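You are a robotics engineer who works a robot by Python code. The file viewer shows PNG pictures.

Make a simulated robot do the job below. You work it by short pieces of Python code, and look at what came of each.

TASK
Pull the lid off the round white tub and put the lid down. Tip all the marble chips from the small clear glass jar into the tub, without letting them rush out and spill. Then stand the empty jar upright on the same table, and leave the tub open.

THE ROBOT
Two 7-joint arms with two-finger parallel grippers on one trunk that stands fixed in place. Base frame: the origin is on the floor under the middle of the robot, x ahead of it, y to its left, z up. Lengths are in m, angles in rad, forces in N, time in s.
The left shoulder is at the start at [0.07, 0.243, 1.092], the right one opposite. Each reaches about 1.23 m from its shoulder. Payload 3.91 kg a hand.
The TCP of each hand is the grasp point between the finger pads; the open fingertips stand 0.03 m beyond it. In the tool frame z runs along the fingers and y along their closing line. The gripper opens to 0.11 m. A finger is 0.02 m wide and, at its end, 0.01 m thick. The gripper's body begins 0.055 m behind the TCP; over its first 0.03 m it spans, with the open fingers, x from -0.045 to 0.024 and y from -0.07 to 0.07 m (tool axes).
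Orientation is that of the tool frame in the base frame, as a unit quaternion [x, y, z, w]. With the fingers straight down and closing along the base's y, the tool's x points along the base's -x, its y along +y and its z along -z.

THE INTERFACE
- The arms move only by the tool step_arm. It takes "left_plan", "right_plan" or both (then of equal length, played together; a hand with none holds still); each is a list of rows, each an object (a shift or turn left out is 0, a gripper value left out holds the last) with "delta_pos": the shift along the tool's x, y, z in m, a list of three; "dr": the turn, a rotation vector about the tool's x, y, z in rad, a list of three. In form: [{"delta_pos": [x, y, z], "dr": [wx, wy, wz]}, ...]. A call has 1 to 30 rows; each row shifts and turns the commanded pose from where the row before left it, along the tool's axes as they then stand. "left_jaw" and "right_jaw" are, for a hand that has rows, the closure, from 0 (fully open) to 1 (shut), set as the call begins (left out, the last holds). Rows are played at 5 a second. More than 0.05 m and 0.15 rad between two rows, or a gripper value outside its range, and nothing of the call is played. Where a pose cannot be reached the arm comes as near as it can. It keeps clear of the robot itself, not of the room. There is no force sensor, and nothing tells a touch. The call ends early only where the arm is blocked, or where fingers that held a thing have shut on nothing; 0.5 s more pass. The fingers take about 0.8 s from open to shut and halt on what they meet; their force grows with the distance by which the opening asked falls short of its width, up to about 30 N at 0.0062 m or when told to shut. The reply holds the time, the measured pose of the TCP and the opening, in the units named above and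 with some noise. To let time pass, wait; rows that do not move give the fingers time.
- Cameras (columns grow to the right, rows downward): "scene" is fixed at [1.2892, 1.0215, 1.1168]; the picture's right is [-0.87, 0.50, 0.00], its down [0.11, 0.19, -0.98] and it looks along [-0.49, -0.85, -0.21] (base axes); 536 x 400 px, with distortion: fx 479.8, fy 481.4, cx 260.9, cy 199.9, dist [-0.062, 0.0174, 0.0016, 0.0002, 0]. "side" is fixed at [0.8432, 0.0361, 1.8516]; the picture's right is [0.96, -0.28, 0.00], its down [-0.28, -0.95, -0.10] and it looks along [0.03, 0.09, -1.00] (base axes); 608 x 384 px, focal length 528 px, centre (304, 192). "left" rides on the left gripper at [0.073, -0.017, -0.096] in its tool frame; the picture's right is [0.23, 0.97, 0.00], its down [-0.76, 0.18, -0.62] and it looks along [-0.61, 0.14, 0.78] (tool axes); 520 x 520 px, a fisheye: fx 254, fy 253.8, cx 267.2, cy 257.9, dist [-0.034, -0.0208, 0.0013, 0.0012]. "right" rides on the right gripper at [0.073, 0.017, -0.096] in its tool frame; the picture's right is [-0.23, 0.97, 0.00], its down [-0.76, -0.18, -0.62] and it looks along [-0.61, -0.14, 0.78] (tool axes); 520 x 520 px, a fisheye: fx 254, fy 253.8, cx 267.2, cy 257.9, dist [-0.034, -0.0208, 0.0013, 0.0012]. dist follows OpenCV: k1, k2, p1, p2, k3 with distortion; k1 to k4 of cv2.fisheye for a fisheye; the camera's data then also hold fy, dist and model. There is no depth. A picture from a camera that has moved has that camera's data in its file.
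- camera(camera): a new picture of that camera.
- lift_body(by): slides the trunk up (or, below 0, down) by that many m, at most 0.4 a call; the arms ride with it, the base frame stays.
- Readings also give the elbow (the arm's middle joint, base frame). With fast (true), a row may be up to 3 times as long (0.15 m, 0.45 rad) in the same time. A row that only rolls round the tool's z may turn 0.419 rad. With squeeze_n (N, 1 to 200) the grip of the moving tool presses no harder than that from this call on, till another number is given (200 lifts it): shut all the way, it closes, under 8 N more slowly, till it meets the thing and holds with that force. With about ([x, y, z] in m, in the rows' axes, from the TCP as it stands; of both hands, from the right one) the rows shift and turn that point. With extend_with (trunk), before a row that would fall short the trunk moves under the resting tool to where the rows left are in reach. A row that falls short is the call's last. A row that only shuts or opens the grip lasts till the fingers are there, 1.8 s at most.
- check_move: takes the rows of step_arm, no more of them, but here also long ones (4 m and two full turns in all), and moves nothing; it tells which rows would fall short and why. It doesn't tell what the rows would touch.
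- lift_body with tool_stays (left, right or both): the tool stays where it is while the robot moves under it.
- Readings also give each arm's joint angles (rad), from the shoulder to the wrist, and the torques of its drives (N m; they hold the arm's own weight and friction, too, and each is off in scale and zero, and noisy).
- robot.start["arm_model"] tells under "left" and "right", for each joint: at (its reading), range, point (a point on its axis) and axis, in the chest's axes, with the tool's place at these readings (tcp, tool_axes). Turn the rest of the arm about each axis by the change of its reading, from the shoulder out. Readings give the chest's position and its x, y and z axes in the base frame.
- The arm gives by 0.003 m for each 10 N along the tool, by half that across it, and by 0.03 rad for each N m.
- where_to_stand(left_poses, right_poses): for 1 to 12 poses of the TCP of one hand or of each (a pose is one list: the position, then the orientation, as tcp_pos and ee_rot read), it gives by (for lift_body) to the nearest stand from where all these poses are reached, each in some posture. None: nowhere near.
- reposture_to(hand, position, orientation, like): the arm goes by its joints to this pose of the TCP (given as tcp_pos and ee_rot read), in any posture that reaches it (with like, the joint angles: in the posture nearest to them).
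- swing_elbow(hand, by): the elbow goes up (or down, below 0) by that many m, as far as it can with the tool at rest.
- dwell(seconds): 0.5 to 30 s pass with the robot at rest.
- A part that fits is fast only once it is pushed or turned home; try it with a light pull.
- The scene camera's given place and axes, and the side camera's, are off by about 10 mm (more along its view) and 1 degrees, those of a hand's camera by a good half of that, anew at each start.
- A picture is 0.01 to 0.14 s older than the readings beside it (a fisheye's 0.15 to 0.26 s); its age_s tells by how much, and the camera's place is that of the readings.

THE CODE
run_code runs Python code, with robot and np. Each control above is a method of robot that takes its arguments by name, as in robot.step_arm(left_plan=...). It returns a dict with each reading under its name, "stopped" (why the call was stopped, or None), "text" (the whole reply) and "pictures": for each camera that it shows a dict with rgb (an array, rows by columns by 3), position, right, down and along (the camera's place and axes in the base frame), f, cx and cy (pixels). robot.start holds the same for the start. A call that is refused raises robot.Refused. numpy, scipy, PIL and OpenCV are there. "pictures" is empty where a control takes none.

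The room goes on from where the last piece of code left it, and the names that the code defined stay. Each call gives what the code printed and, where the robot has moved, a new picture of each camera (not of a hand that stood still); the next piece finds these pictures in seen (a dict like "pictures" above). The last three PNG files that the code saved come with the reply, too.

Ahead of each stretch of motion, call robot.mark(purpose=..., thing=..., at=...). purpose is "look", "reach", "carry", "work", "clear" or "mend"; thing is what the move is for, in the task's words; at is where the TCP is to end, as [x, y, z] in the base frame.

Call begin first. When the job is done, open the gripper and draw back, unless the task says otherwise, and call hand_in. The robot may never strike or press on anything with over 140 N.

Request:
begin()

```text
The code runs in /workdir/runs/start0.
time_s: 0.0
left_tcp_pos: [0.7059, 0.576, 1.1019]
left_ee_rot: [0.0, 1.0, 0.0, -0.001]
left_finger_gap: 0.11
left_joint angles: [1.433, 1.241, -0.993, 1.717, 1.587, -2.012, 0.468]
left_joint torques: [33.29, 4.19, 17.42, 1.18, 0.27, -0.34, -0.01]
left_elbow: [0.2766, 0.7427, 1.0842]
right_tcp_pos: [0.8644, -0.1928, 1.0742]
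right_ee_rot: [0.001, 1.0, -0.001, 0.0]
right_finger_gap: 0.1103
right_joint angles: [1.463, 0.593, -1.052, 1.524, 1.44, -2.016, 0.874]
right_joint torques: [52.65, 3.48, 17.39, 1.34, -0.6, -0.01, 0.05]
right_elbow: [0.5328, -0.5176, 1.0597]
trunk travel left (down, up): [-0.537, 0.403]
chest position: [0.0099, 0.0036, 1.0908]
chest axes: [[1.0, -0.0002, -0.0096], [0.0002, 1.0, -0.0024], [0.0096, 0.0024, 1.0]]
at 0 s; pictures: scene, right, left, side
```

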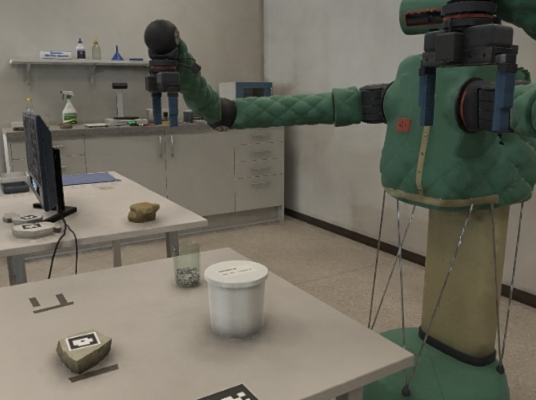

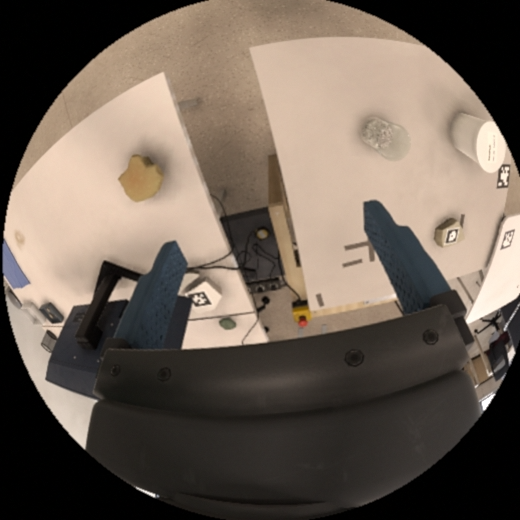

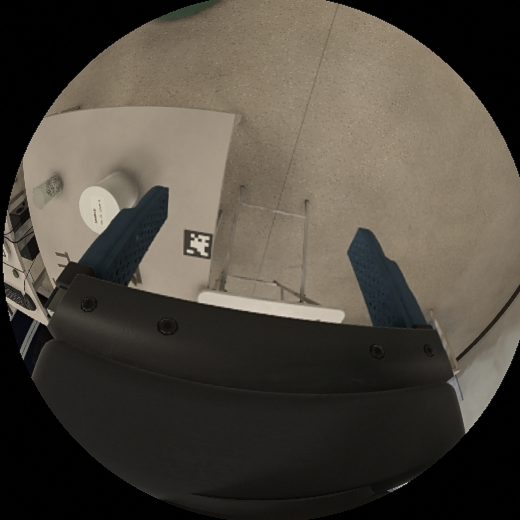

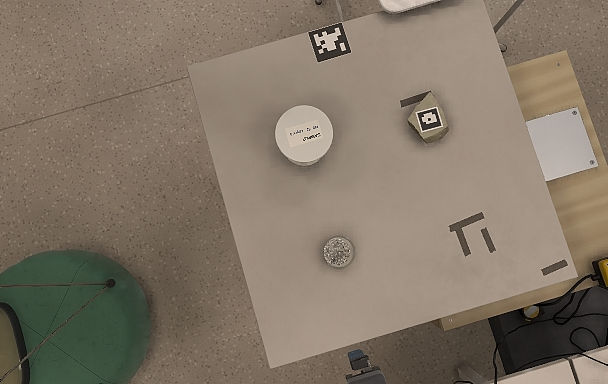

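```python
import cv2, json
from PIL import Image
print(robot.start.keys())
print(json.dumps(robot.start['arm_model'], default=lambda o: o.tolist() if hasattr(o,'tolist') else str(o)))
P=robot.start['pictures']
for k,v in P.items():
    print(k,{a:b for a,b in v.items() if a!='rgb'})
def crop(p,box,s,name):
    im=Image.fromarray(p['rgb']).crop(box)
    im=im.resize((im.width*s,im.height*s),Image.BICUBIC); im.save(name)
crop(P['scene'],(160,230,290,350),8,'a.png')
crop(P['side'],(255,90,385,280),6,'b.png')
crop(P['right'],(340,90,520,200),6,'c.png')
```

```text
dict_keys(['stopped', 'text', 'time_s', 'left_tcp_pos', 'left_ee_rot', 'left_finger_gap', 'left_joint angles', 'left_joint torques', 'left_elbow', 'right_tcp_pos', 'right_ee_rot', 'right_finger_gap', 'right_joint angles', 'right_joint torques', 'right_elbow', 'trunk travel left (down, up)', 'chest position', 'chest axes', 'pictures', 'arm_model'])
{"left": {"at": [1.43326, 1.24006, -0.99379, 1.71828, 1.58616, -2.01254, 0.46705], "range": [[-1.15192, 2.96706], [-0.40143, 2.56563], [-2.56563, 2.56563], [0.03491, 2.51327], [-2.86234, 2.86234], [-2.00713, 2.00713], [-3.00197, 3.00197]], "point": [[0.0595, 0.1532, 0.0017], [0.0595, 0.2399, 0.0019], [0.1117, 0.3933, -0.0044], [0.2654, 0.7413, -0.003], [0.4095, 0.7092, 0.0683], [0.6809, 0.5703, 0.2178], [0.6818, 0.5705, 0.1628]], "axis": [[0.0, -1.0, -0.0024], [0.1276, -0.0024, 0.9918], [-0.322, -0.9459, 0.0392], [0.4048, -0.175, -0.8975], [-0.7992, 0.4091, -0.4402], [-0.4504, -0.8927, -0.0119], [-0.018, -0.0043, 0.9998]], "slides": [false, false, false, false, false, false, false], "tcp": [0.6843, 0.5711, 0.0278], "tool_axes": [[-0.9998, 0.0003, -0.018], [0.0002, 1.0, 0.0043], [0.018, 0.0043, -0.9998]]}, "right": {"at": [1.46189, 0.59411, -1.05174, 1.52315, 1.4399, -2.01516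, 0.87354], "range": [[-1.15192, 2.96706], [-0.40143, 2.56563], [-2.56563, 2.56563], [0.03491, 2.51327], [-2.86234, 2.86234], [-2.00713, 2.00713], [-3.00197, 3.00197]], "point": [[0.0595, -0.1585, 0.0009], [0.0595, -0.2451, 0.0007], [0.1932, -0.3359, -0.0128], [0.5252, -0.5211, -0.0278], [0.6461, -0.4327, 0.039], [0.8401, -0.1982, 0.1893], [0.8411, -0.198, 0.1343]], "axis": [[0.0, -1.0, -0.0024], [-0.0991, 0.0024, -0.9951], [0.8246, -0.5596, -0.0835], [-0.1902, -0.4132, 0.8906], [0.5715, 0.691, 0.4426], [0.7666, -0.642, 0.0124], [0.0186, 0.0029, -0.9998]], "slides": [false, false, false, false, false, false, false], "tcp": [0.8436, -0.1976, -0.0007], "tool_axes": [[-0.9998, -0.0001, -0.0186], [-0.0002, 1.0, 0.0029], [0.0186, 0.0029, -0.9998]]}}
scene {'position': array([1.2892, 1.0215, 1.1168]), 'right': array([-0.8662,  0.4998,  0.    ]), 'down': array([ 0.1071,  0.1856, -0.9768]), 'along': array([-0.4881, -0.846 , -0.2143]), 'f': 479.8, 'cx': 260.9, 'cy': 199.9, 'fy': 481.4, 'dist': array([-0.062 ,  0.0174,  0.0016,  0.0002,  0.    ]), 'model': 'radial', 'age_s': 0.092}
right {'position': array([ 0.7913, -0.1746,  1.1701]), 'right': array([ 0.2273,  0.9738, -0.0016]), 'down': array([ 0.7629, -0.177 ,  0.6217]), 'along': array([ 0.6051, -0.1425, -0.7832]), 'f': 254.0, 'cx': 267.2, 'cy': 257.9, 'fy': 253.8, 'dist': array([-0.034 , -0.0208,  0.0013,  0.0012]), 'model': 'fisheye', 'age_s': 0.167}
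left {'position': array([0.6322, 0.5595, 1.1976]), 'right': array([-2.277e-01,  9.738e-01, -2.000e-04]), 'down': array([0.7614, 0.1782, 0.6233]), 'along': array([ 0.6069,  0.1418, -0.7819]), 'f': 254.0, 'cx': 267.2, 'cy': 257.9, 'fy': 253.8, 'dist': array([-0.034 , -0.0208,  0.0013,  0.0012]), 'model': 'fisheye', 'age_s': 0.196}
side {'position': array([0.8432, 0.0361, 1.8516]), 'right': array([ 0.959 , -0.2834,  0.    ]), 'down': array([-0.2821, -0.9547, -0.095 ]), 'along': array([ 0.0269,  0.0911, -0.9955]), 'f': 527.5, 'cx': 304.0, 'cy': 192.0, 'age_s': 0.091}
at 0 s; pictures: a.png, b.png, c.png
```

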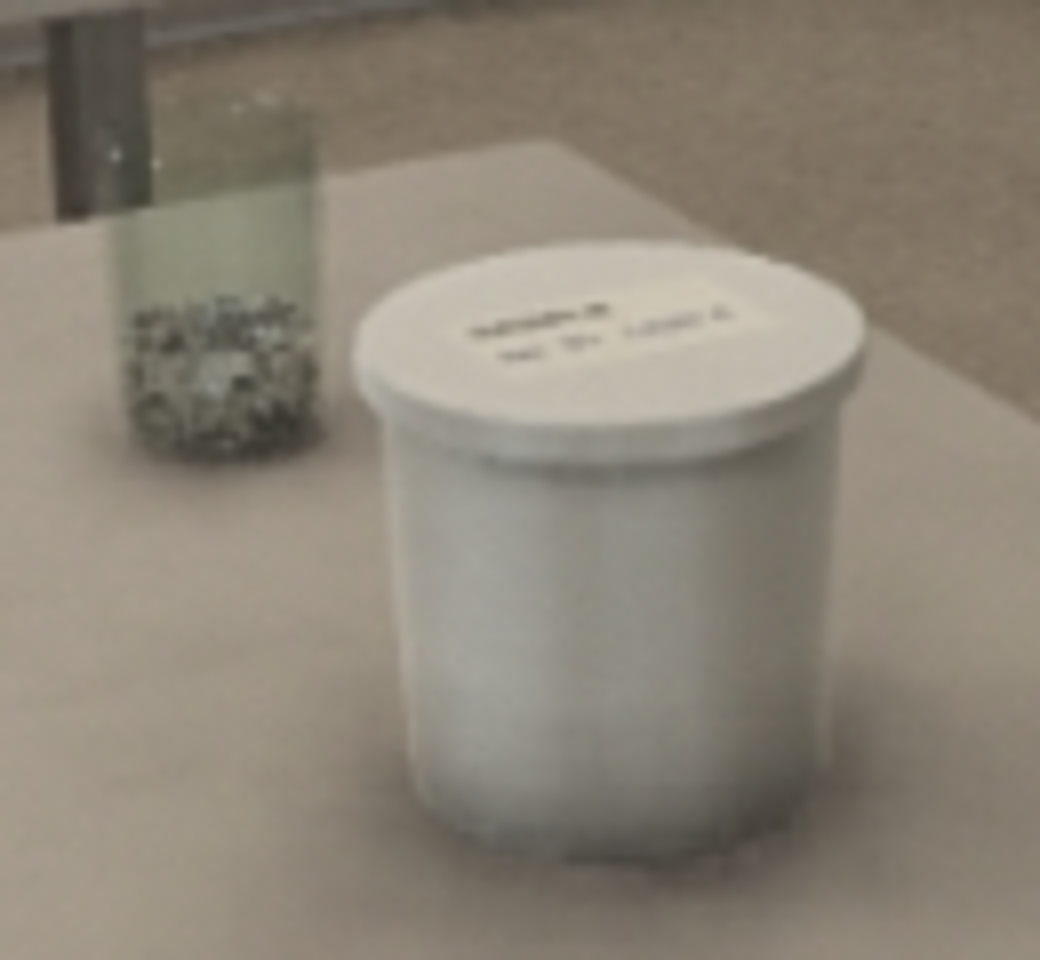

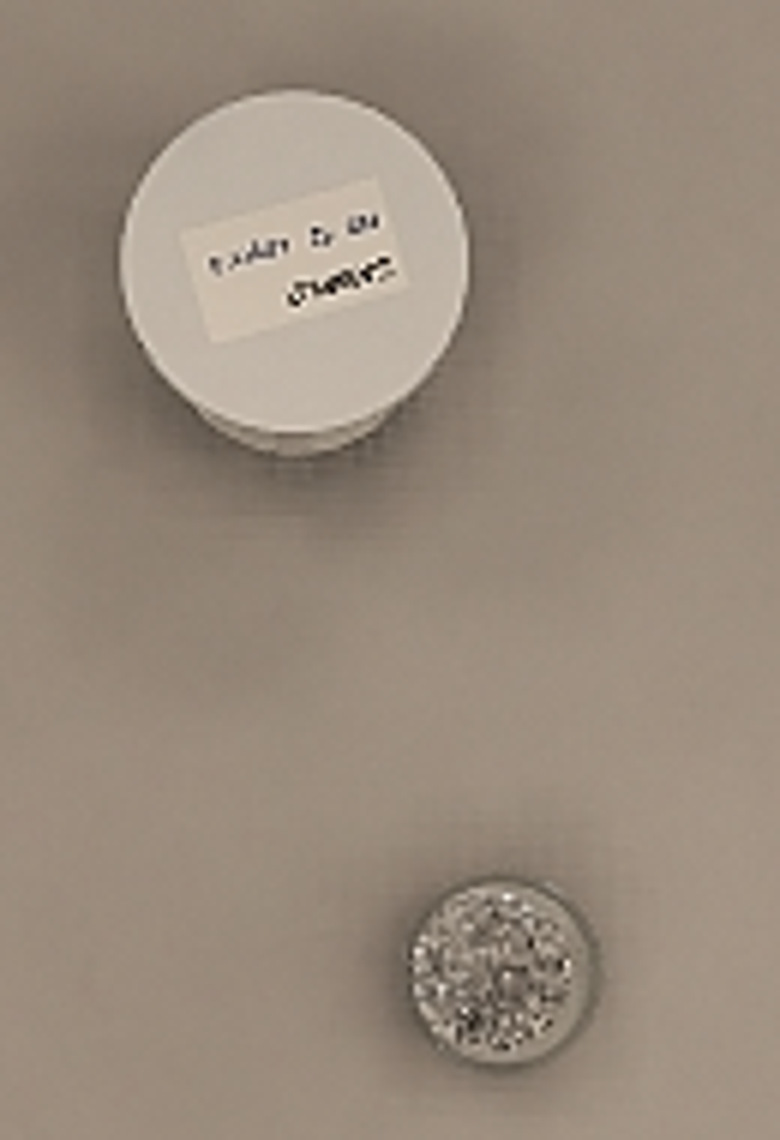

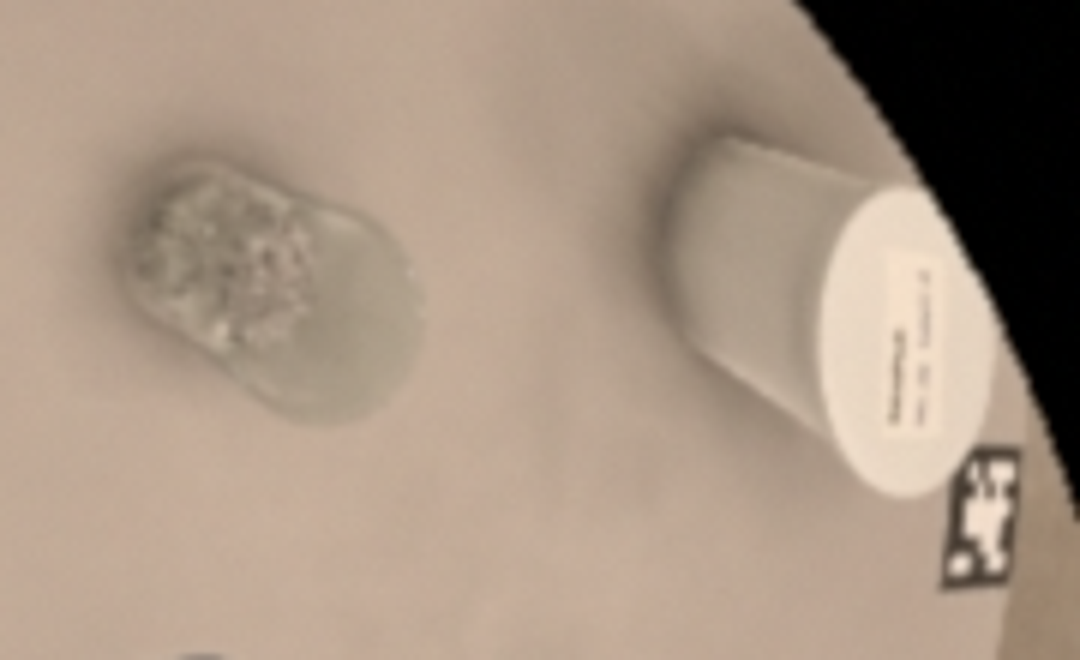

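```python
from scipy.spatial.transform import Rotation as Rot, Slerp
from scipy.optimize import least_squares
def camR(p):
    R=np.array([p['right'],p['down'],p['along']]).T
    U,_,Vt=np.linalg.svd(R); return U@Vt
def Kof(p): return np.array([[p['f'],0,p['cx']],[0,p.get('fy',p['f']),p['cy']],[0,0,1.]])
def proj(p,X):
    X=np.atleast_2d(np.array(X,float)); Xc=(X-p['position'])@camR(p)
    K=Kof(p)
    if p.get('model')=='fisheye':
        r=np.hypot(Xc[:,0],Xc[:,1]); th=np.arctan2(r,Xc[:,2]); k=p['dist']
        td=th*(1+k[0]*th**2+k[1]*th**4+k[2]*th**6+k[3]*th**8)
        u=Xc[:,:2]*(td/np.maximum(r,1e-9))[:,None]
    else:
        u=Xc[:,:2]/Xc[:,2:]
        if 'dist' in p:
            k1,k2,p1,p2,k3=p['dist']; x,y=u.T; r2=x*x+y*y; s=1+k1*r2+k2*r2**2+k3*r2**3
            u=np.c_[x*s+2*p1*x*y+p2*(r2+2*x*x), y*s+p1*(r2+2*y*y)+2*p2*x*y]
    return u*[K[0,0],K[1,1]]+[K[0,2],K[1,2]]
def ray(p,uv):
    K=Kof(p); uv=np.array(uv,float)
    if p.get('model')=='fisheye':
        u=(uv-K[:2,2])/[K[0,0],K[1,1]]; td=np.linalg.norm(u); th=td; k=p['dist']
        for _ in range(30): th=td/(1+k[0]*th**2+k[1]*th**4+k[2]*th**6+k[3]*th**8)
        d=np.r_[u/max(td,1e-9)*np.sin(th),np.cos(th)]
    else:
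        u=cv2.undistortPoints(uv.reshape(1,1,2),K,p.get('dist',np.zeros(5))).ravel(); d=np.r_[u,1]
    d=camR(p)@d; return d/np.linalg.norm(d)
def tri(obs):
    A=np.zeros((3,3)); b=np.zeros(3)
    for p,uv in obs:
        d=ray(p,uv); M=np.eye(3)-np.outer(d,d); A+=M; b+=M@p['position']
    X=np.linalg.solve(A,b)
    return X,[np.round(proj(p,X)[0]-uv,1) for p,uv in obs]
def onz(p,uv,z):
    d=ray(p,uv); return p['position']+d*(z-p['position'][2])/d[2]
def avgpic(name,n=8):
    ps=[robot.camera(camera=name)['pictures'][name] for _ in range(n)]
    q=dict(ps[-1]); q['rgb']=np.clip(np.mean([x['rgb'].astype(float) for x in ps],0)+.5,0,255).astype(np.uint8)
    q['frgb']=np.mean([x['rgb'].astype(float) for x in ps],0)
    for k in ('position','right','down','along'): q[k]=np.mean([x[k] for x in ps],0)
    return q
A0={k:avgpic(k) for k in ('scene','side','left','right')}
def crop(p,box,s,name,pts=None,gain=False):
    im=Image.fromarray(p['rgb']).crop(box)
    im=np.array(im.resize((im.width*s,im.height*s),Image.BICUBIC))
    if gain:
        lo,hi=np.percentile(im,(0.5,99.5)); im=np.clip((im.astype(float)-lo)/(hi-lo)*255,0,255).astype(np.uint8)
    if pts is not None:
        for u in pts:
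            cv2.circle(im,(int(round((u[0]-box[0]+.5)*s-.5)),int(round((u[1]-box[1]+.5)*s-.5))),1,(255,0,0),-1)
    if name: Image.fromarray(im).save(name)
    return im
crop(A0['scene'],(0,200,440,400),3,'a.png')
crop(A0['side'],(160,0,608,384),3,'b.png')
crop(A0['left'],(0,80,260,320),5,'c.png')
```

```text
at 0 s; pictures: a.png, b.png, c.png
```

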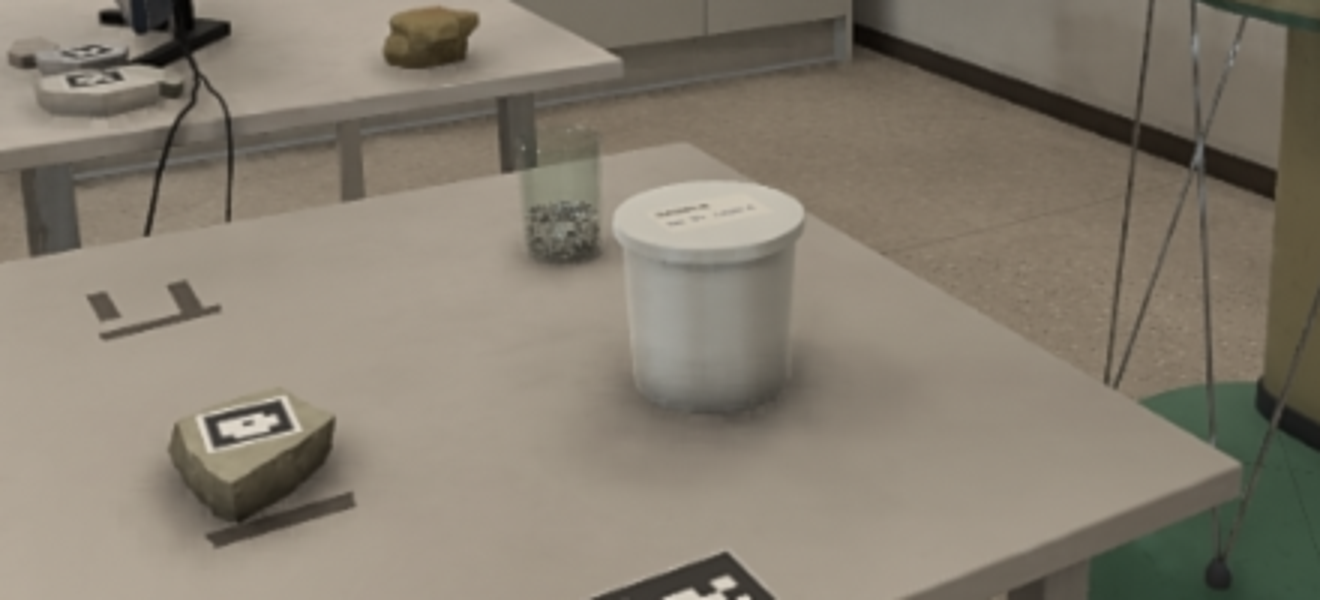

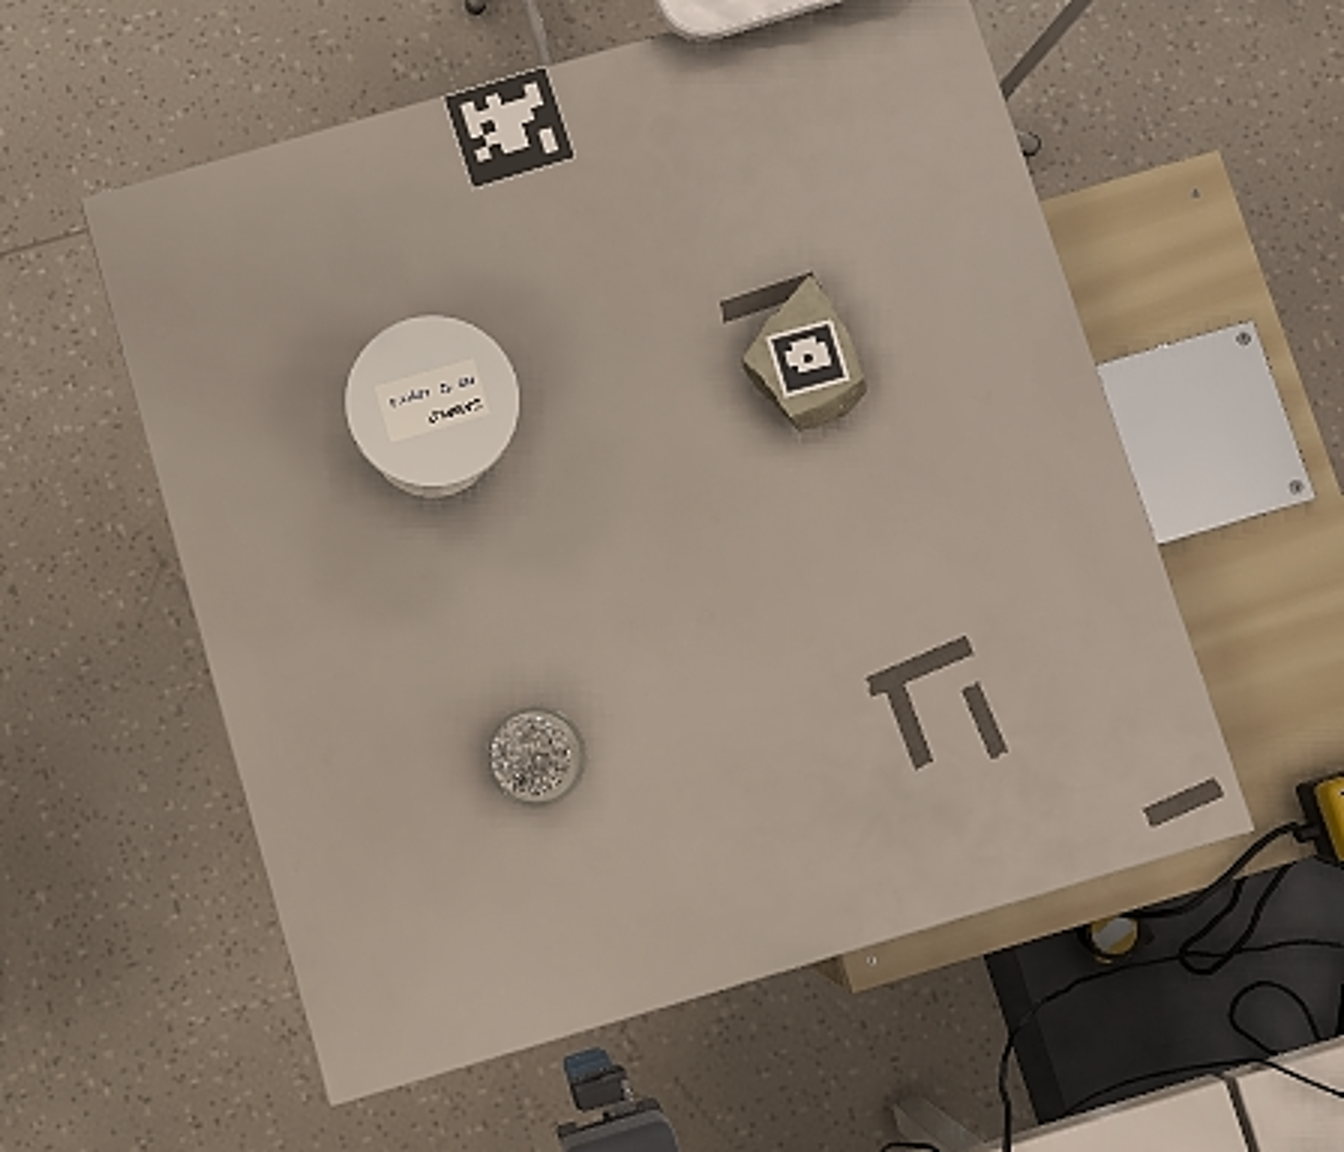

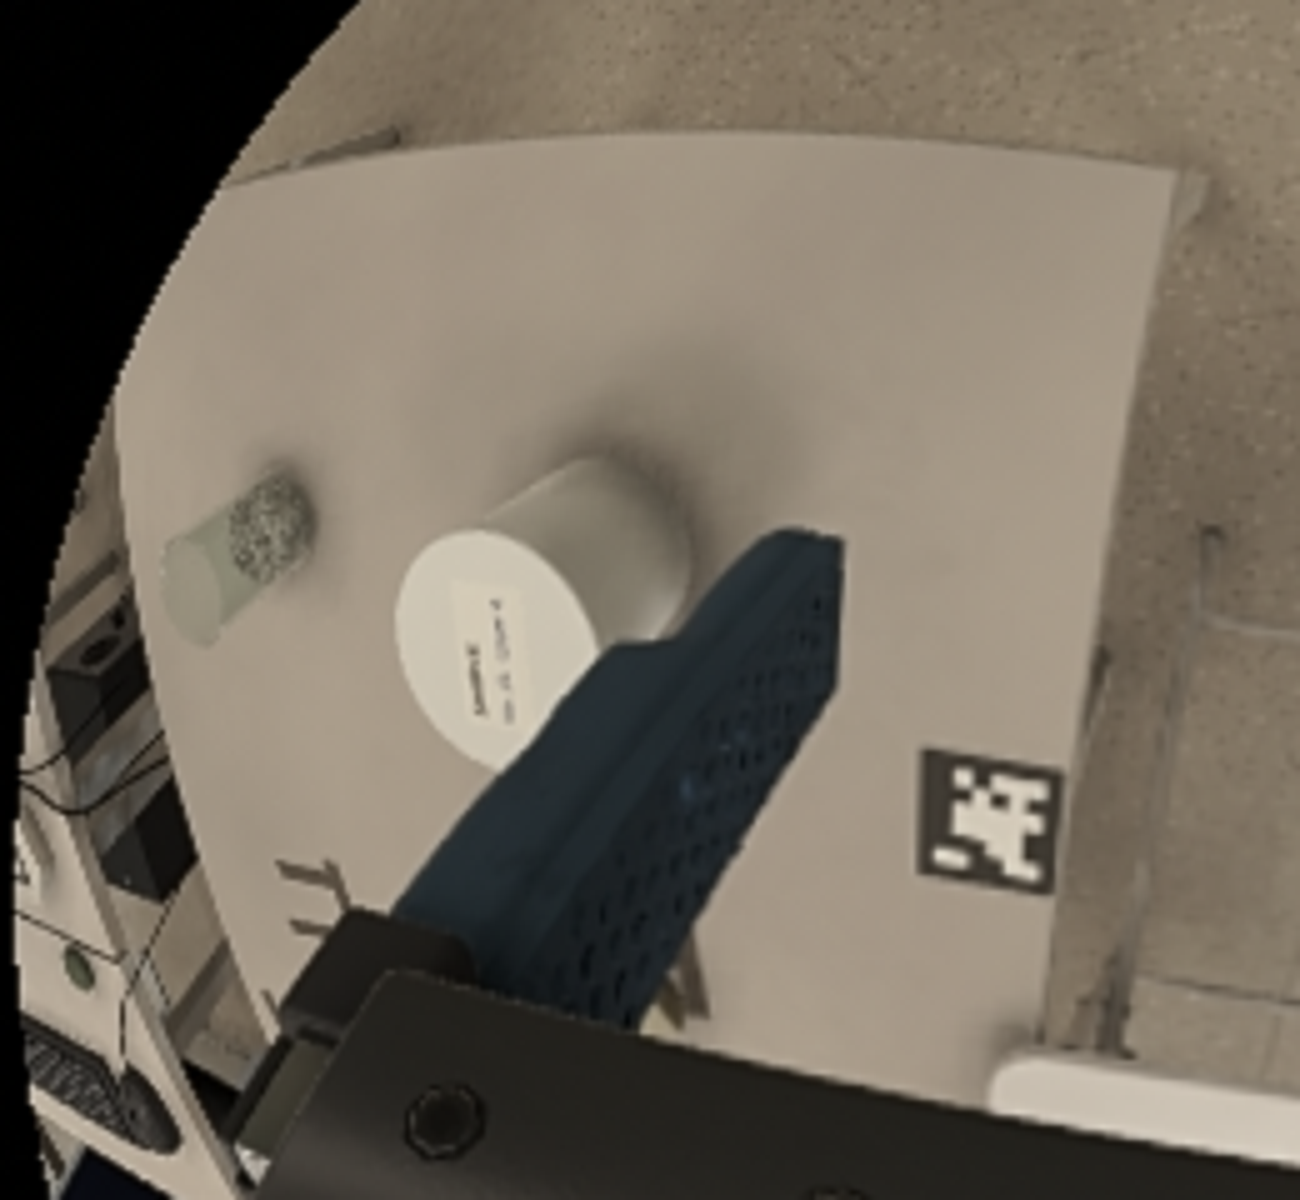

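```python
crop(A0['right'],(240,20,520,330),4,'a.png')
crop(A0['scene'],(120,0,536,160),3,'b.png')
crop(A0['side'],(320,330,410,384),10,'c.png')
```

```text
at 0 s; pictures: a.png, b.png, c.png
```

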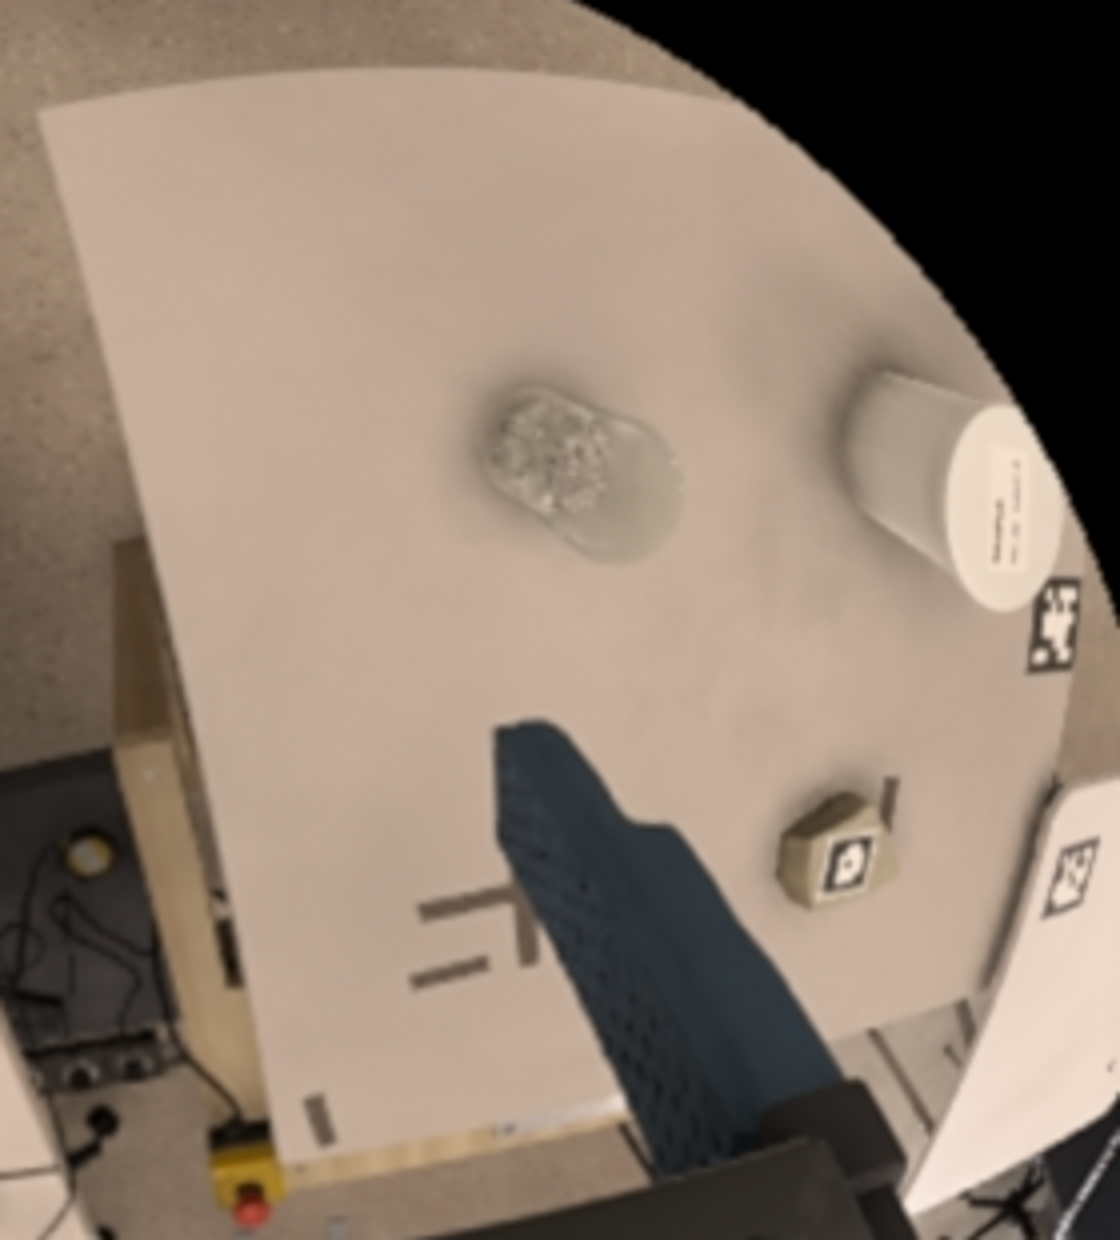

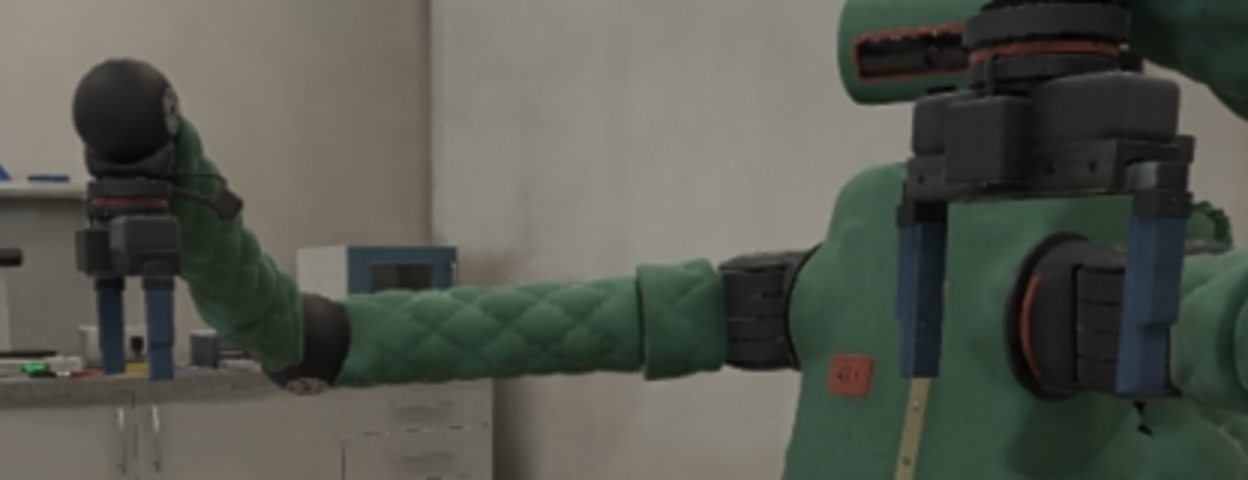

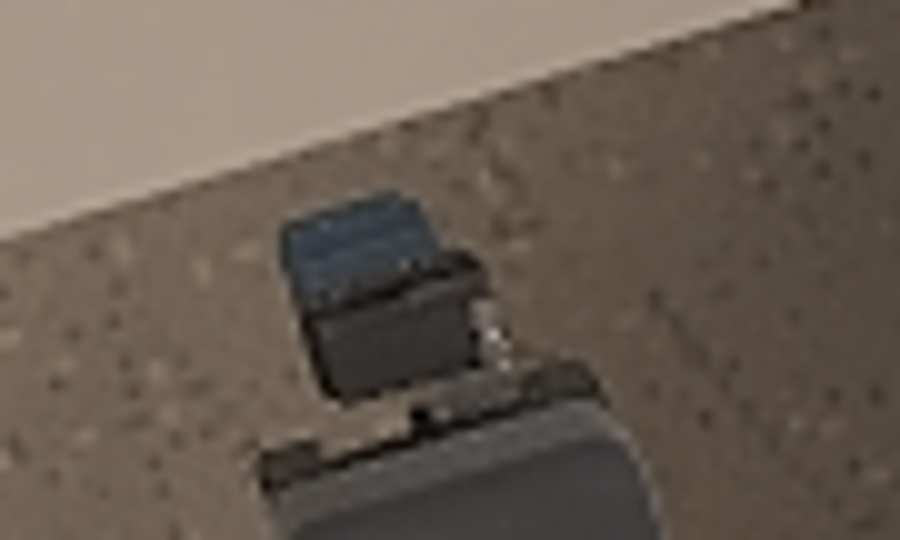

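```python
def cp(box,s,d): return {k:np.array([box[0]+(v[0]+.5)/s-.5, box[1]+(v[1]+.5)/s-.5]) for k,v in d.items()}
OBS={}
OBS['side']=cp((160,0),3,dict(NL=(84,202),NR=(332,1105),FR=(1254,829),T1=(446,97),T2=(545,68),T3=(573,156),T4=(473,186),A=(924,766),B1=(999,755),B2=(971,686),C=(969,645),D=(870,686),E=(722,312),rock=(808,358),lid=(433,401)))
OBS['scene']=cp((0,200),3,dict(NL=(1241,465),NR=(686,142),T4=(727,551),A=(177,283),B1=(96,294),B2=(110,319),C=(101,336),D=(220,308),E=(353,499),rock=(249,423),lid=(709,214)))
OBS['scene'].update(cp((120,0),3,dict(rm=(114,374),rp=(161,379),lm=(920,377),lp=(1143,395))))
OBS['right']=cp((240,20),4,dict(NR=(39,110),FR=(283,1167),A=(419,912),B1=(412,983),B2=(489,963),C=(529,966),E=(892,778),rock=(848,864),T3=(1027,673),T2=(1073,669),T1=(1080,579),lid=(1008,508)))
OBS['left']=cp((0,80),5,dict(NL=(1176,172),T4=(924,748),T1=(1064,768),T2=(1054,895),T3=(917,873),A=(279,868),B1=(291,926),D=(333,863),lid=(492,657)))
S=robot.start
lt=np.array(S['left_tcp_pos']); rt=np.array(S['right_tcp_pos'])
FIX=dict(rm=rt+[0,-.06,-.03],rp=rt+[0,.06,-.03],lm=lt+[0,-.06,-.03],lp=lt+[0,.06,-.03])
names=sorted({k for o in OBS.values() for k in o}-set(FIX))
X0={}
for n in names:
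    X0[n],e=tri([(A0[c],OBS[c][n]) for c in OBS if n in OBS[c]]); print(n,X0[n].round(4),e)
for n in FIX: print(n,proj(A0['scene'],FIX[n]),OBS['scene'][n])
def corr(p,c):
    q=dict(p); R=camR(p); R2=R@Rot.from_rotvec(c[3:]).as_matrix()
    q['position']=p['position']+R@c[:3]; q['right'],q['down'],q['along']=R2.T; return q
cams=['scene','side','left','right']
sig=dict(scene=np.r_[.006,.006,.012,[.011]*3],side=np.r_[.006,.006,.012,[.011]*3],left=np.r_[[.004]*3,[.007]*3],right=np.r_[[.004]*3,[.007]*3])
def res(x):
    r=[]; pts={n:x[25+3*i:28+3*i] for i,n in enumerate(names)}; pts.update(FIX)
    for i,c in enumerate(cams):
        q=corr(A0[c],x[6*i:6*i+6]); r+=list(x[6*i:6*i+6]/sig[c])
        for n,uv in OBS[c].items(): r+=list((proj(q,pts[n])[0]-uv)/.5)
    for n in names:
        if n not in('rock','lid'): r.append((pts[n][2]-x[24])/.0005)
    return np.array(r)
x0=np.r_[np.zeros(24),.75,np.concatenate([X0[n] for n in names])]
sol=least_squares(res,x0); x=sol.x; sd=np.sqrt(np.diag(np.linalg.inv(sol.jac.T@sol.jac)))
print(sol.cost,x[24],sd[24])
CC={c:x[6*i:6*i+6] for i,c in enumerate(cams)}
for c in cams: print(c,CC[c].round(4))
for i,n in enumerate(names): print(n,x[25+3*i:28+3*i].round(4),sd[25+3*i:28+3*i].round(4))
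```

```text
A [ 1.181  -0.0827  0.6825] [array([-1.3, -4.3]), array([ 1.2, -2.5]), array([-4.4,  1.3]), array([ 1. , -0.2])]
B1 [ 1.2371 -0.0903  0.6832] [array([-1. , -4.6]), array([ 1.5, -2.8]), array([-4.4,  1.2]), array([ 1.1, -0.4])]
B2 [ 1.2335 -0.0355  0.6808] [array([-1.3, -5. ]), array([ 1.1, -1.4]), array([-3.9,  0.8])]
C [ 1.2417 -0.0067  0.6816] [array([-1.1, -4.9]), array([ 1.2, -1.5]), array([-3.8,  0.6])]
D [ 1.1638 -0.0241  0.6775] [array([ 0.4, -1. ]), array([-0.9, -0.9]), array([-0. , -1.1])]
E [1.1387 0.2847 0.6836] [array([-2.2, -4.4]), array([ 0.7, -3. ]), array([-3.3,  0.5])]
FR [ 1.3871 -0.1916  0.6976] [array([-3.1, -3.9]), array([-2.8,  1.7])]
NL [0.6947 0.5041 0.6763] [array([-3.7, -3. ]), array([-4.5,  2.1]), array([-1.8, -0.5])]
NR [ 0.6957 -0.1937  0.6818] [array([-1.7, -3.8]), array([ 0.9, -0.8]), array([-4.2,  2.9])]
T1 [0.983  0.5002 0.6913] [array([-3.2, -3.5]), array([-1.5,  0.6]), array([-2.1,  0.3])]
T2 [1.0606 0.5021 0.693 ] [array([-3.8, -4.2]), array([-1.7,  1.1]), array([-2.2, -0.2])]
T3 [1.0613 0.4286 0.6943] [array([-3.4, -3.9]), array([-1.7,  1.2]), array([-1.9, -0.2])]
T4 [0.9877 0.4284 0.679 ] [array([-1.3, -2.5]), array([-3.7,  0.1]), array([-1. , -1.8])]
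lid [0.902  0.2557 0.7971] [array([-2.9, -3.4]), array([-0.2, -2.7]), array([-3.5,  0.3]), array([-0.1,  0.3])]
rock [1.1814 0.2279 0.7136] [array([-2.2, -4.5]), array([ 1. , -2.7]), array([-3.5,  0.7])]
rm [[162.21858283 122.21529815]] [157.66666667 124.33333333]
rp [[177.66545662 124.45569638]] [173.33333333 126.        ]
lm [[427.25040327 125.7247776 ]] [426.33333333 125.33333333]
lp [[498.75777783 131.27568927]] [500.66666667 131.33333333]
13.865049236950313 0.690337272738363 0.0017422872872054356
scene [ 0.0013 -0.0001  0.0157  0.005   0.0051  0.0053]
side [-0.0003 -0.0028 -0.0019  0.0077 -0.0098 -0.0044]
left [-0.0003  0.0001  0.0015  0.0066  0.0019 -0.0023]
right [-0.0013 -0.0013  0.0005  0.0001 -0.0019 -0.001 ]
A [ 1.1713 -0.0754  0.6902] [0.0016 0.0035 0.0018]
B1 [ 1.2266 -0.0827  0.6903] [0.0016 0.0036 0.0018]
B2 [ 1.2223 -0.0298  0.6903] [0.0017 0.0034 0.0018]
C [ 1.2307 -0.0014  0.6904] [0.0017 0.0034 0.0018]
D [ 1.1515 -0.0089  0.6904] [0.0016 0.0033 0.0018]
E [1.131  0.2884 0.6903] [0.002  0.0025 0.0018]
FR [ 1.3863 -0.1849  0.6904] [0.0022 0.0042 0.0018]
NL [0.6913 0.5081 0.6901] [0.0024 0.002  0.0017]
NR [ 0.6919 -0.1869  0.6903] [0.0023 0.0036 0.0018]
T1 [0.9783 0.5068 0.6904] [0.0024 0.002  0.0018]
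T2 [1.0569 0.5088 0.6903] [0.0026 0.0021 0.0018]
T3 [1.058  0.4355 0.6905] [0.0024 0.0021 0.0018]
T4 [0.9793 0.4344 0.6907] [0.0022 0.002  0.0018]
lid [0.8975 0.2609 0.8003] [0.0017 0.0022 0.0014]
rock [1.1729 0.2318 0.72  ] [0.0019 0.0026 0.0019]
at 0 s; pictures: none, as the robot has not moved
```

```python
C0={c:corr(A0[c],CC[c]) for c in cams}
from scipy.ndimage import map_coordinates
def circ(c,r,z,n=72):
    a=np.linspace(0,2*np.pi,n,endpoint=False); return np.c_[c[0]+r*np.cos(a),c[1]+r*np.sin(a),np.full(n,z)]
def edgefit(p,c,r,z,w=.008,sign=-1,n=72,keep=None):
    g=p['rgb'].astype(float).mean(2); out=[]
    for a in np.linspace(0,2*np.pi,n,endpoint=False):
        rs=np.linspace(r-w,r+w,81); X=np.c_[c[0]+rs*np.cos(a),c[1]+rs*np.sin(a),np.full(81,z)]
        uv=proj(p,X); v=map_coordinates(g,[uv[:,1],uv[:,0]],order=3); d=np.gradient(v)*sign; i=d.argmax()
        if 3<i<77: out.append(X[i,:2])
    out=np.array(out)
    s=least_squares(lambda q:np.linalg.norm(out-q[:2],axis=1)-q[2],[c[0],c[1],r],loss='cauchy',f_scale=.0005)
    return s.x,np.median(abs(s.fun)),len(out)
for c in cams: print(c,edgefit(C0[c],(.8975,.261),.058,.8003))
for z in (.69,.78): print(onz(C0['side'],(338,251.5),z))
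print(onz(C0['scene'],(187.5,287),.6903))
ZT=.6903
tub=np.array([.8975,.261]); jar=np.array([.895,.008])
M=np.vstack([circ(tub,.058,.8003),circ(tub,.058,.7915),circ(tub,.054,.7915),circ(tub,.049,ZT),circ(jar,.03,ZT,36),circ(jar,.032,.785,36)])
crop(C0['scene'],(160,230,290,350),8,'a.png',proj(C0['scene'],M),True)
crop(C0['right'],(340,90,520,200),6,'b.png',proj(C0['right'],M),True)
crop(C0['left'],(20,160,160,250),8,'c.png',proj(C0['left'],M),True)
```

```text
scene (array([0.89705256, 0.25944289, 0.05891908]), np.float64(0.000500793383696678), 71)
side (array([0.89717578, 0.26166383, 0.05881441]), np.float64(0.00021231681864592594), 72)
left (array([0.89706321, 0.26093508, 0.05864294]), np.float64(0.00026907324705042687), 64)
right (array([0.89892069, 0.26265835, 0.05873842]), np.float64(0.0002580994569983258), 69)
[0.90171389 0.01047155 0.69      ]
[0.89722104 0.0126572  0.78      ]
[0.90689414 0.03404743 0.6903    ]
at 0 s; pictures: a.png, b.png, c.png
```

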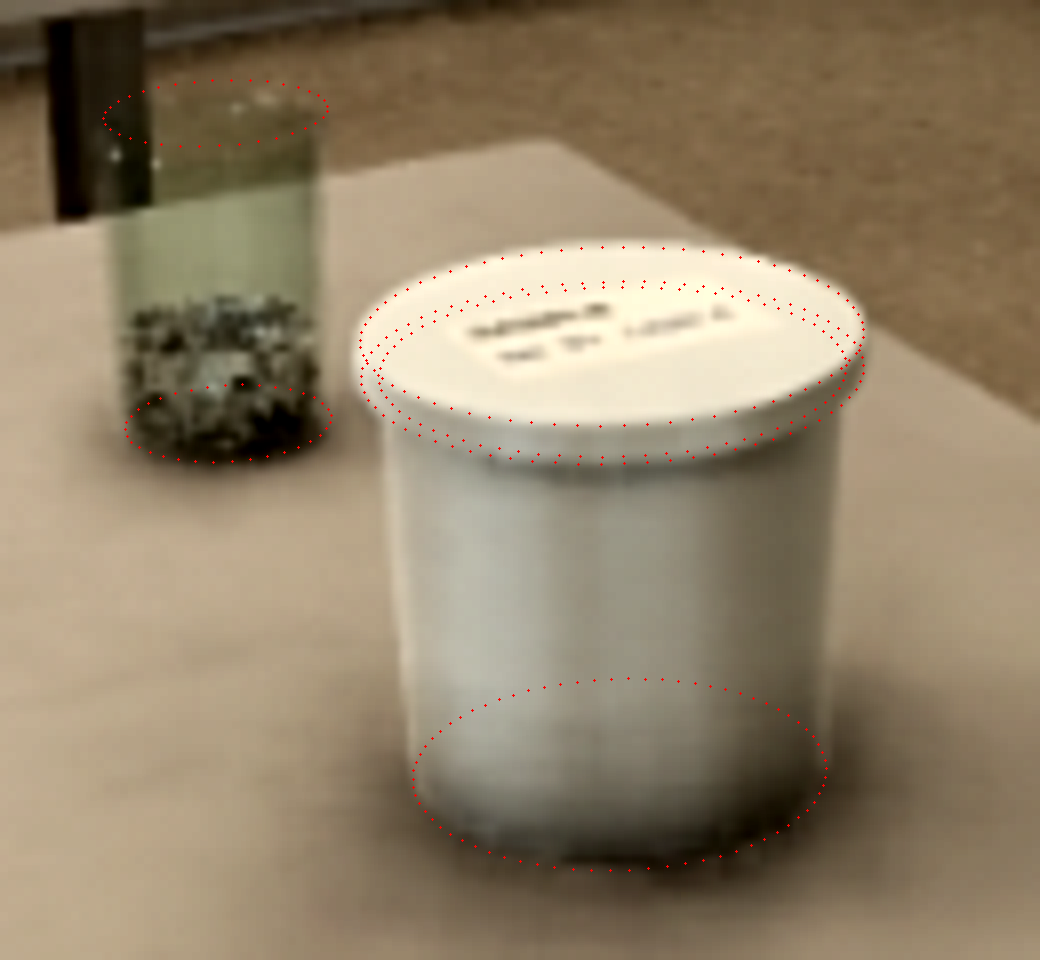

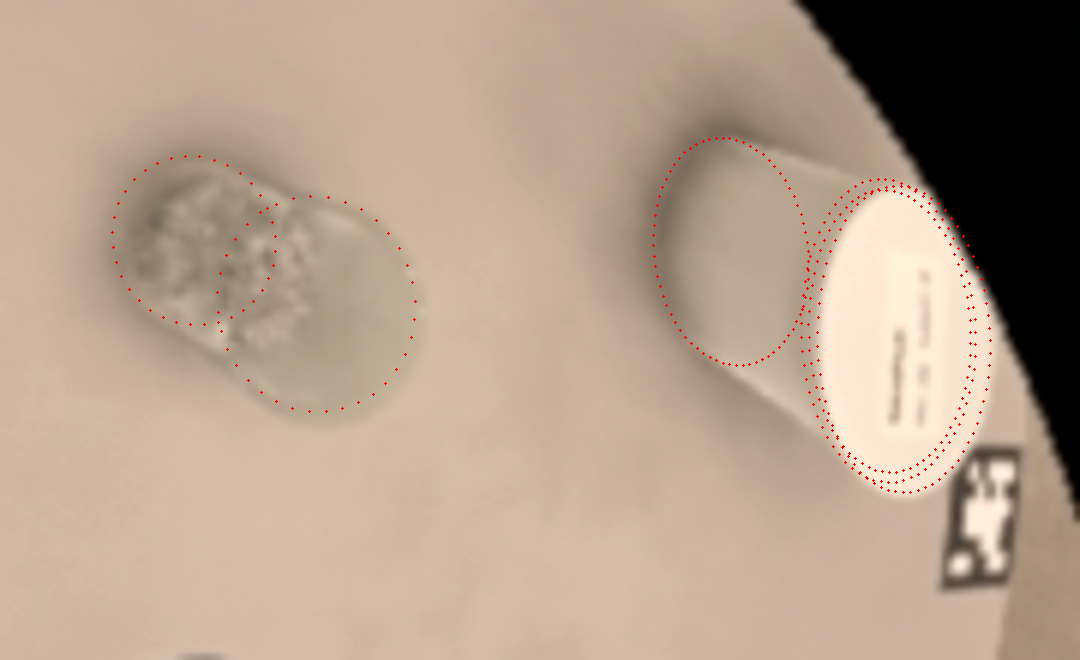

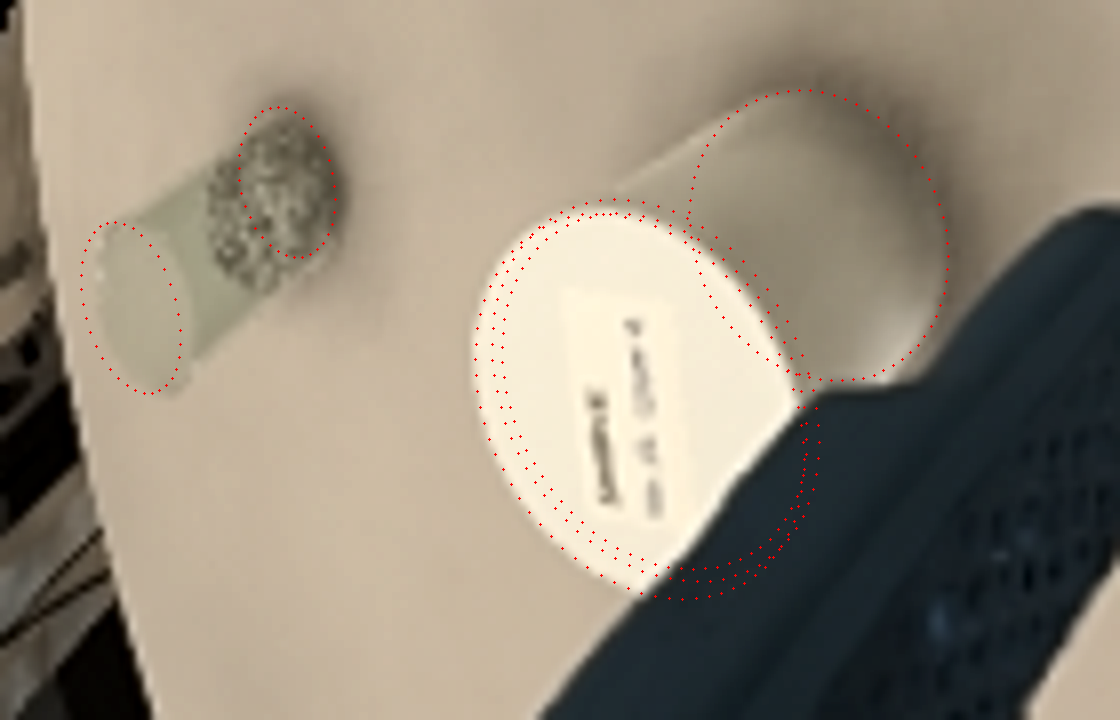

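```python
AM=S['arm_model']
def fk(hand,q,chest=None,axes=None):
    m=AM[hand]; T=np.eye(4); pts=[]
    chest=np.array(S['chest position'] if chest is None else chest); Rc=np.array(S['chest axes'] if axes is None else axes).T
    for i in range(7):
        p=np.array(m['point'][i]); a=np.array(m['axis'][i]); a=a/np.linalg.norm(a)
        pts.append(chest+Rc@(T[:3,:3]@p+T[:3,3]))
        R=Rot.from_rotvec(a*(q[i]-m['at'][i])).as_matrix(); Ti=np.eye(4); Ti[:3,:3]=R; Ti[:3,3]=p-R@p; T=T@Ti
    pos=chest+Rc@(T[:3,:3]@np.array(m['tcp'])+T[:3,3]); R=Rc@T[:3,:3]@np.array(m['tool_axes']).T
    return pos,R,np.array(pts)
def ik(hand,pos,R,q0,ez=None,chest=None):
    rg=np.array(AM[hand]['range'])
    def f(q):
        p,Rr,pts=fk(hand,q,chest); r=list((p-pos)*10)+list(Rot.from_matrix(Rr.T@R).as_rotvec()*3)+list((q-q0)*.002)
        if ez is not None: r.append((pts[3][2]-ez))
        return r
    s=least_squares(f,np.clip(q0,rg[:,0]+1e-3,rg[:,1]-1e-3),bounds=(rg[:,0],rg[:,1])); return s.x,np.linalg.norm(s.fun[:6]),fk(hand,s.x,chest)[2]
for h in ('left','right'): print(fk(h,S[h+'_joint angles'])[:2])
def Rside(yaw,tilt):
    yaw,tilt=np.radians([yaw,tilt]); z=np.array([np.cos(yaw)*np.cos(tilt),np.sin(yaw)*np.cos(tilt),-np.sin(tilt)]); y=np.array([np.sin(yaw),-np.cos(yaw),0]); return np.c_[np.cross(y,z),y,z]
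def Rdown(yaw): return Rot.from_euler('z',yaw,degrees=True).as_matrix()@np.diag([-1.,1,-1])
np.set_printoptions(precision=4,suppress=True,linewidth=160)
jar=np.array([.8975,.0125])
for nm,c,yaws in(('tub',tub,(20,40)),('jar',jar,(0,20,40))):
  for yaw in yaws:
    R=Rside(yaw,15); p=np.r_[c,ZT+.045]-R[:,2]*.018
    for ez in (.85,.95,1.05):
        q,e,pts=ik('right',p,R,np.array([1.2,.3,-1,1.3,-1.5,-.3,0]),ez); print(nm,yaw,ez,q.round(2),round(e,3),pts[3].round(2))
# silhouette of the tub in the scene camera
p=C0['scene']; g=p['frgb'].mean(2); v=tub-p['position'][:2]; v/=np.linalg.norm(v); nn=np.array([-v[1],v[0]])
rs=np.linspace(-.07,.07,561); zs=np.linspace(.83,.66,681)
RR,ZZ=np.meshgrid(rs,zs); X=np.c_[tub[0]+RR.ravel()*nn[0],tub[1]+RR.ravel()*nn[1],ZZ.ravel()]; uv=proj(p,X)
im=np.stack([map_coordinates(p['frgb'][...,k],[uv[:,1],uv[:,0]],order=3).reshape(RR.shape) for k in range(3)],2)
for z in (.70,.72,.74,.76,.775,.785,.795):
    i=np.argmin(abs(zs-z)); row=im[i-8:i+8].mean(0); gg=np.gradient(row.mean(1)); print(z,rs[np.argmax(abs(gg[20:100]))+20],rs[np.argmax(abs(gg[470:540]))+470])
Image.fromarray(np.clip((im-70)*2,0,255).astype(np.uint8)).save('a.png')
crop(A0['left'],(60,170,460,350),3,'b.png',gain=True)
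im=crop(A0['scene'],(410,20,536,140),8,None); Image.fromarray((255*(im/255.)**.55).astype(np.uint8)).save('c.png')
```

```text
(array([0.69448009, 0.5755586 , 1.11091447]), array([[-9.99966910e-01, -2.26165532e-03,  8.80156172e-03],
       [-2.25879245e-03,  1.00000950e+00,  3.61725250e-04],
       [-8.80310719e-03,  3.39119956e-04, -9.99981426e-01]]))
(array([ 0.85303863, -0.19315412,  1.08328733]), array([[-9.99971014e-01, -1.43598833e-03,  9.70825883e-03],
       [-1.41605665e-03,  1.00000601e+00, -3.21233298e-04],
       [-9.70702182e-03, -3.30375511e-04, -9.99978991e-01]]))
tub 20 0.85 [ 1.11  0.14 -1.54  1.45 -0.2  -0.97 -1.64] 0.0 [ 0.55 -0.28  0.85]
tub 20 0.95 [ 1.32  0.11 -1.83  1.44 -0.1  -1.   -1.36] 0.0 [ 0.59 -0.27  0.95]
tub 20 1.05 [ 1.53  0.02 -2.12  1.44  0.   -1.02 -1.08] 0.0 [ 0.61 -0.22  1.05]
tub 40 0.85 [ 0.61 -0.01 -0.76  1.44 -2.86  0.59  0.15] 0.075 [ 0.4  -0.21  0.67]
tub 40 0.95 [ 0.68  0.05 -0.86  1.44 -2.86  0.57  0.28] 0.121 [ 0.43 -0.24  0.69]
tub 40 1.05 [ 0.75  0.1  -0.96  1.44 -2.86  0.56  0.4 ] 0.17 [ 0.45 -0.26  0.71]
jar 0 0.85 [ 1.06  0.46 -1.49  1.7  -0.22 -1.24 -1.57] 0.0 [ 0.51 -0.45  0.85]
jar 0 0.95 [ 1.3   0.44 -1.81  1.7  -0.11 -1.28 -1.32] 0.0 [ 0.55 -0.44  0.95]
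jar 0 1.05 [ 1.53  0.36 -2.11  1.7   0.01 -1.29 -1.07] 0.0 [ 0.59 -0.4   1.05]
jar 20 0.85 [ 1.03  0.56 -1.44  1.73 -0.2  -0.82 -1.7 ] 0.0 [ 0.48 -0.5   0.85]
jar 20 0.95 [ 1.29  0.55 -1.78  1.73 -0.22 -0.87 -1.39] 0.0 [ 0.53 -0.49  0.95]
jar 20 1.05 [ 1.53  0.47 -2.11  1.73 -0.22 -0.92 -1.09] 0.0 [ 0.56 -0.46  1.05]
jar 40 0.85 [ 0.86  0.58 -1.16  1.68 -2.86  0.39  0.75] 0.018 [ 0.44 -0.51  0.8 ]
jar 40 0.95 [ 0.89  0.59 -1.2   1.68 -2.86  0.39  0.77] 0.049 [ 0.44 -0.51  0.81]
jar 40 1.05 [ 0.91  0.6  -1.23  1.68 -2.86  0.38  0.8 ] 0.079 [ 0.45 -0.52  0.82]
0.7 -0.04675000000000001 0.04999999999999999
0.72 -0.0485 0.05124999999999999
0.74 -0.05025 0.05249999999999999
0.76 -0.052000000000000005 0.05349999999999999
0.775 -0.052500000000000005 0.05374999999999999
0.785 -0.05650000000000001 0.057249999999999995
0.795 -0.05650000000000001 0.06
at 0 s; pictures: a.png, b.png, c.png
```

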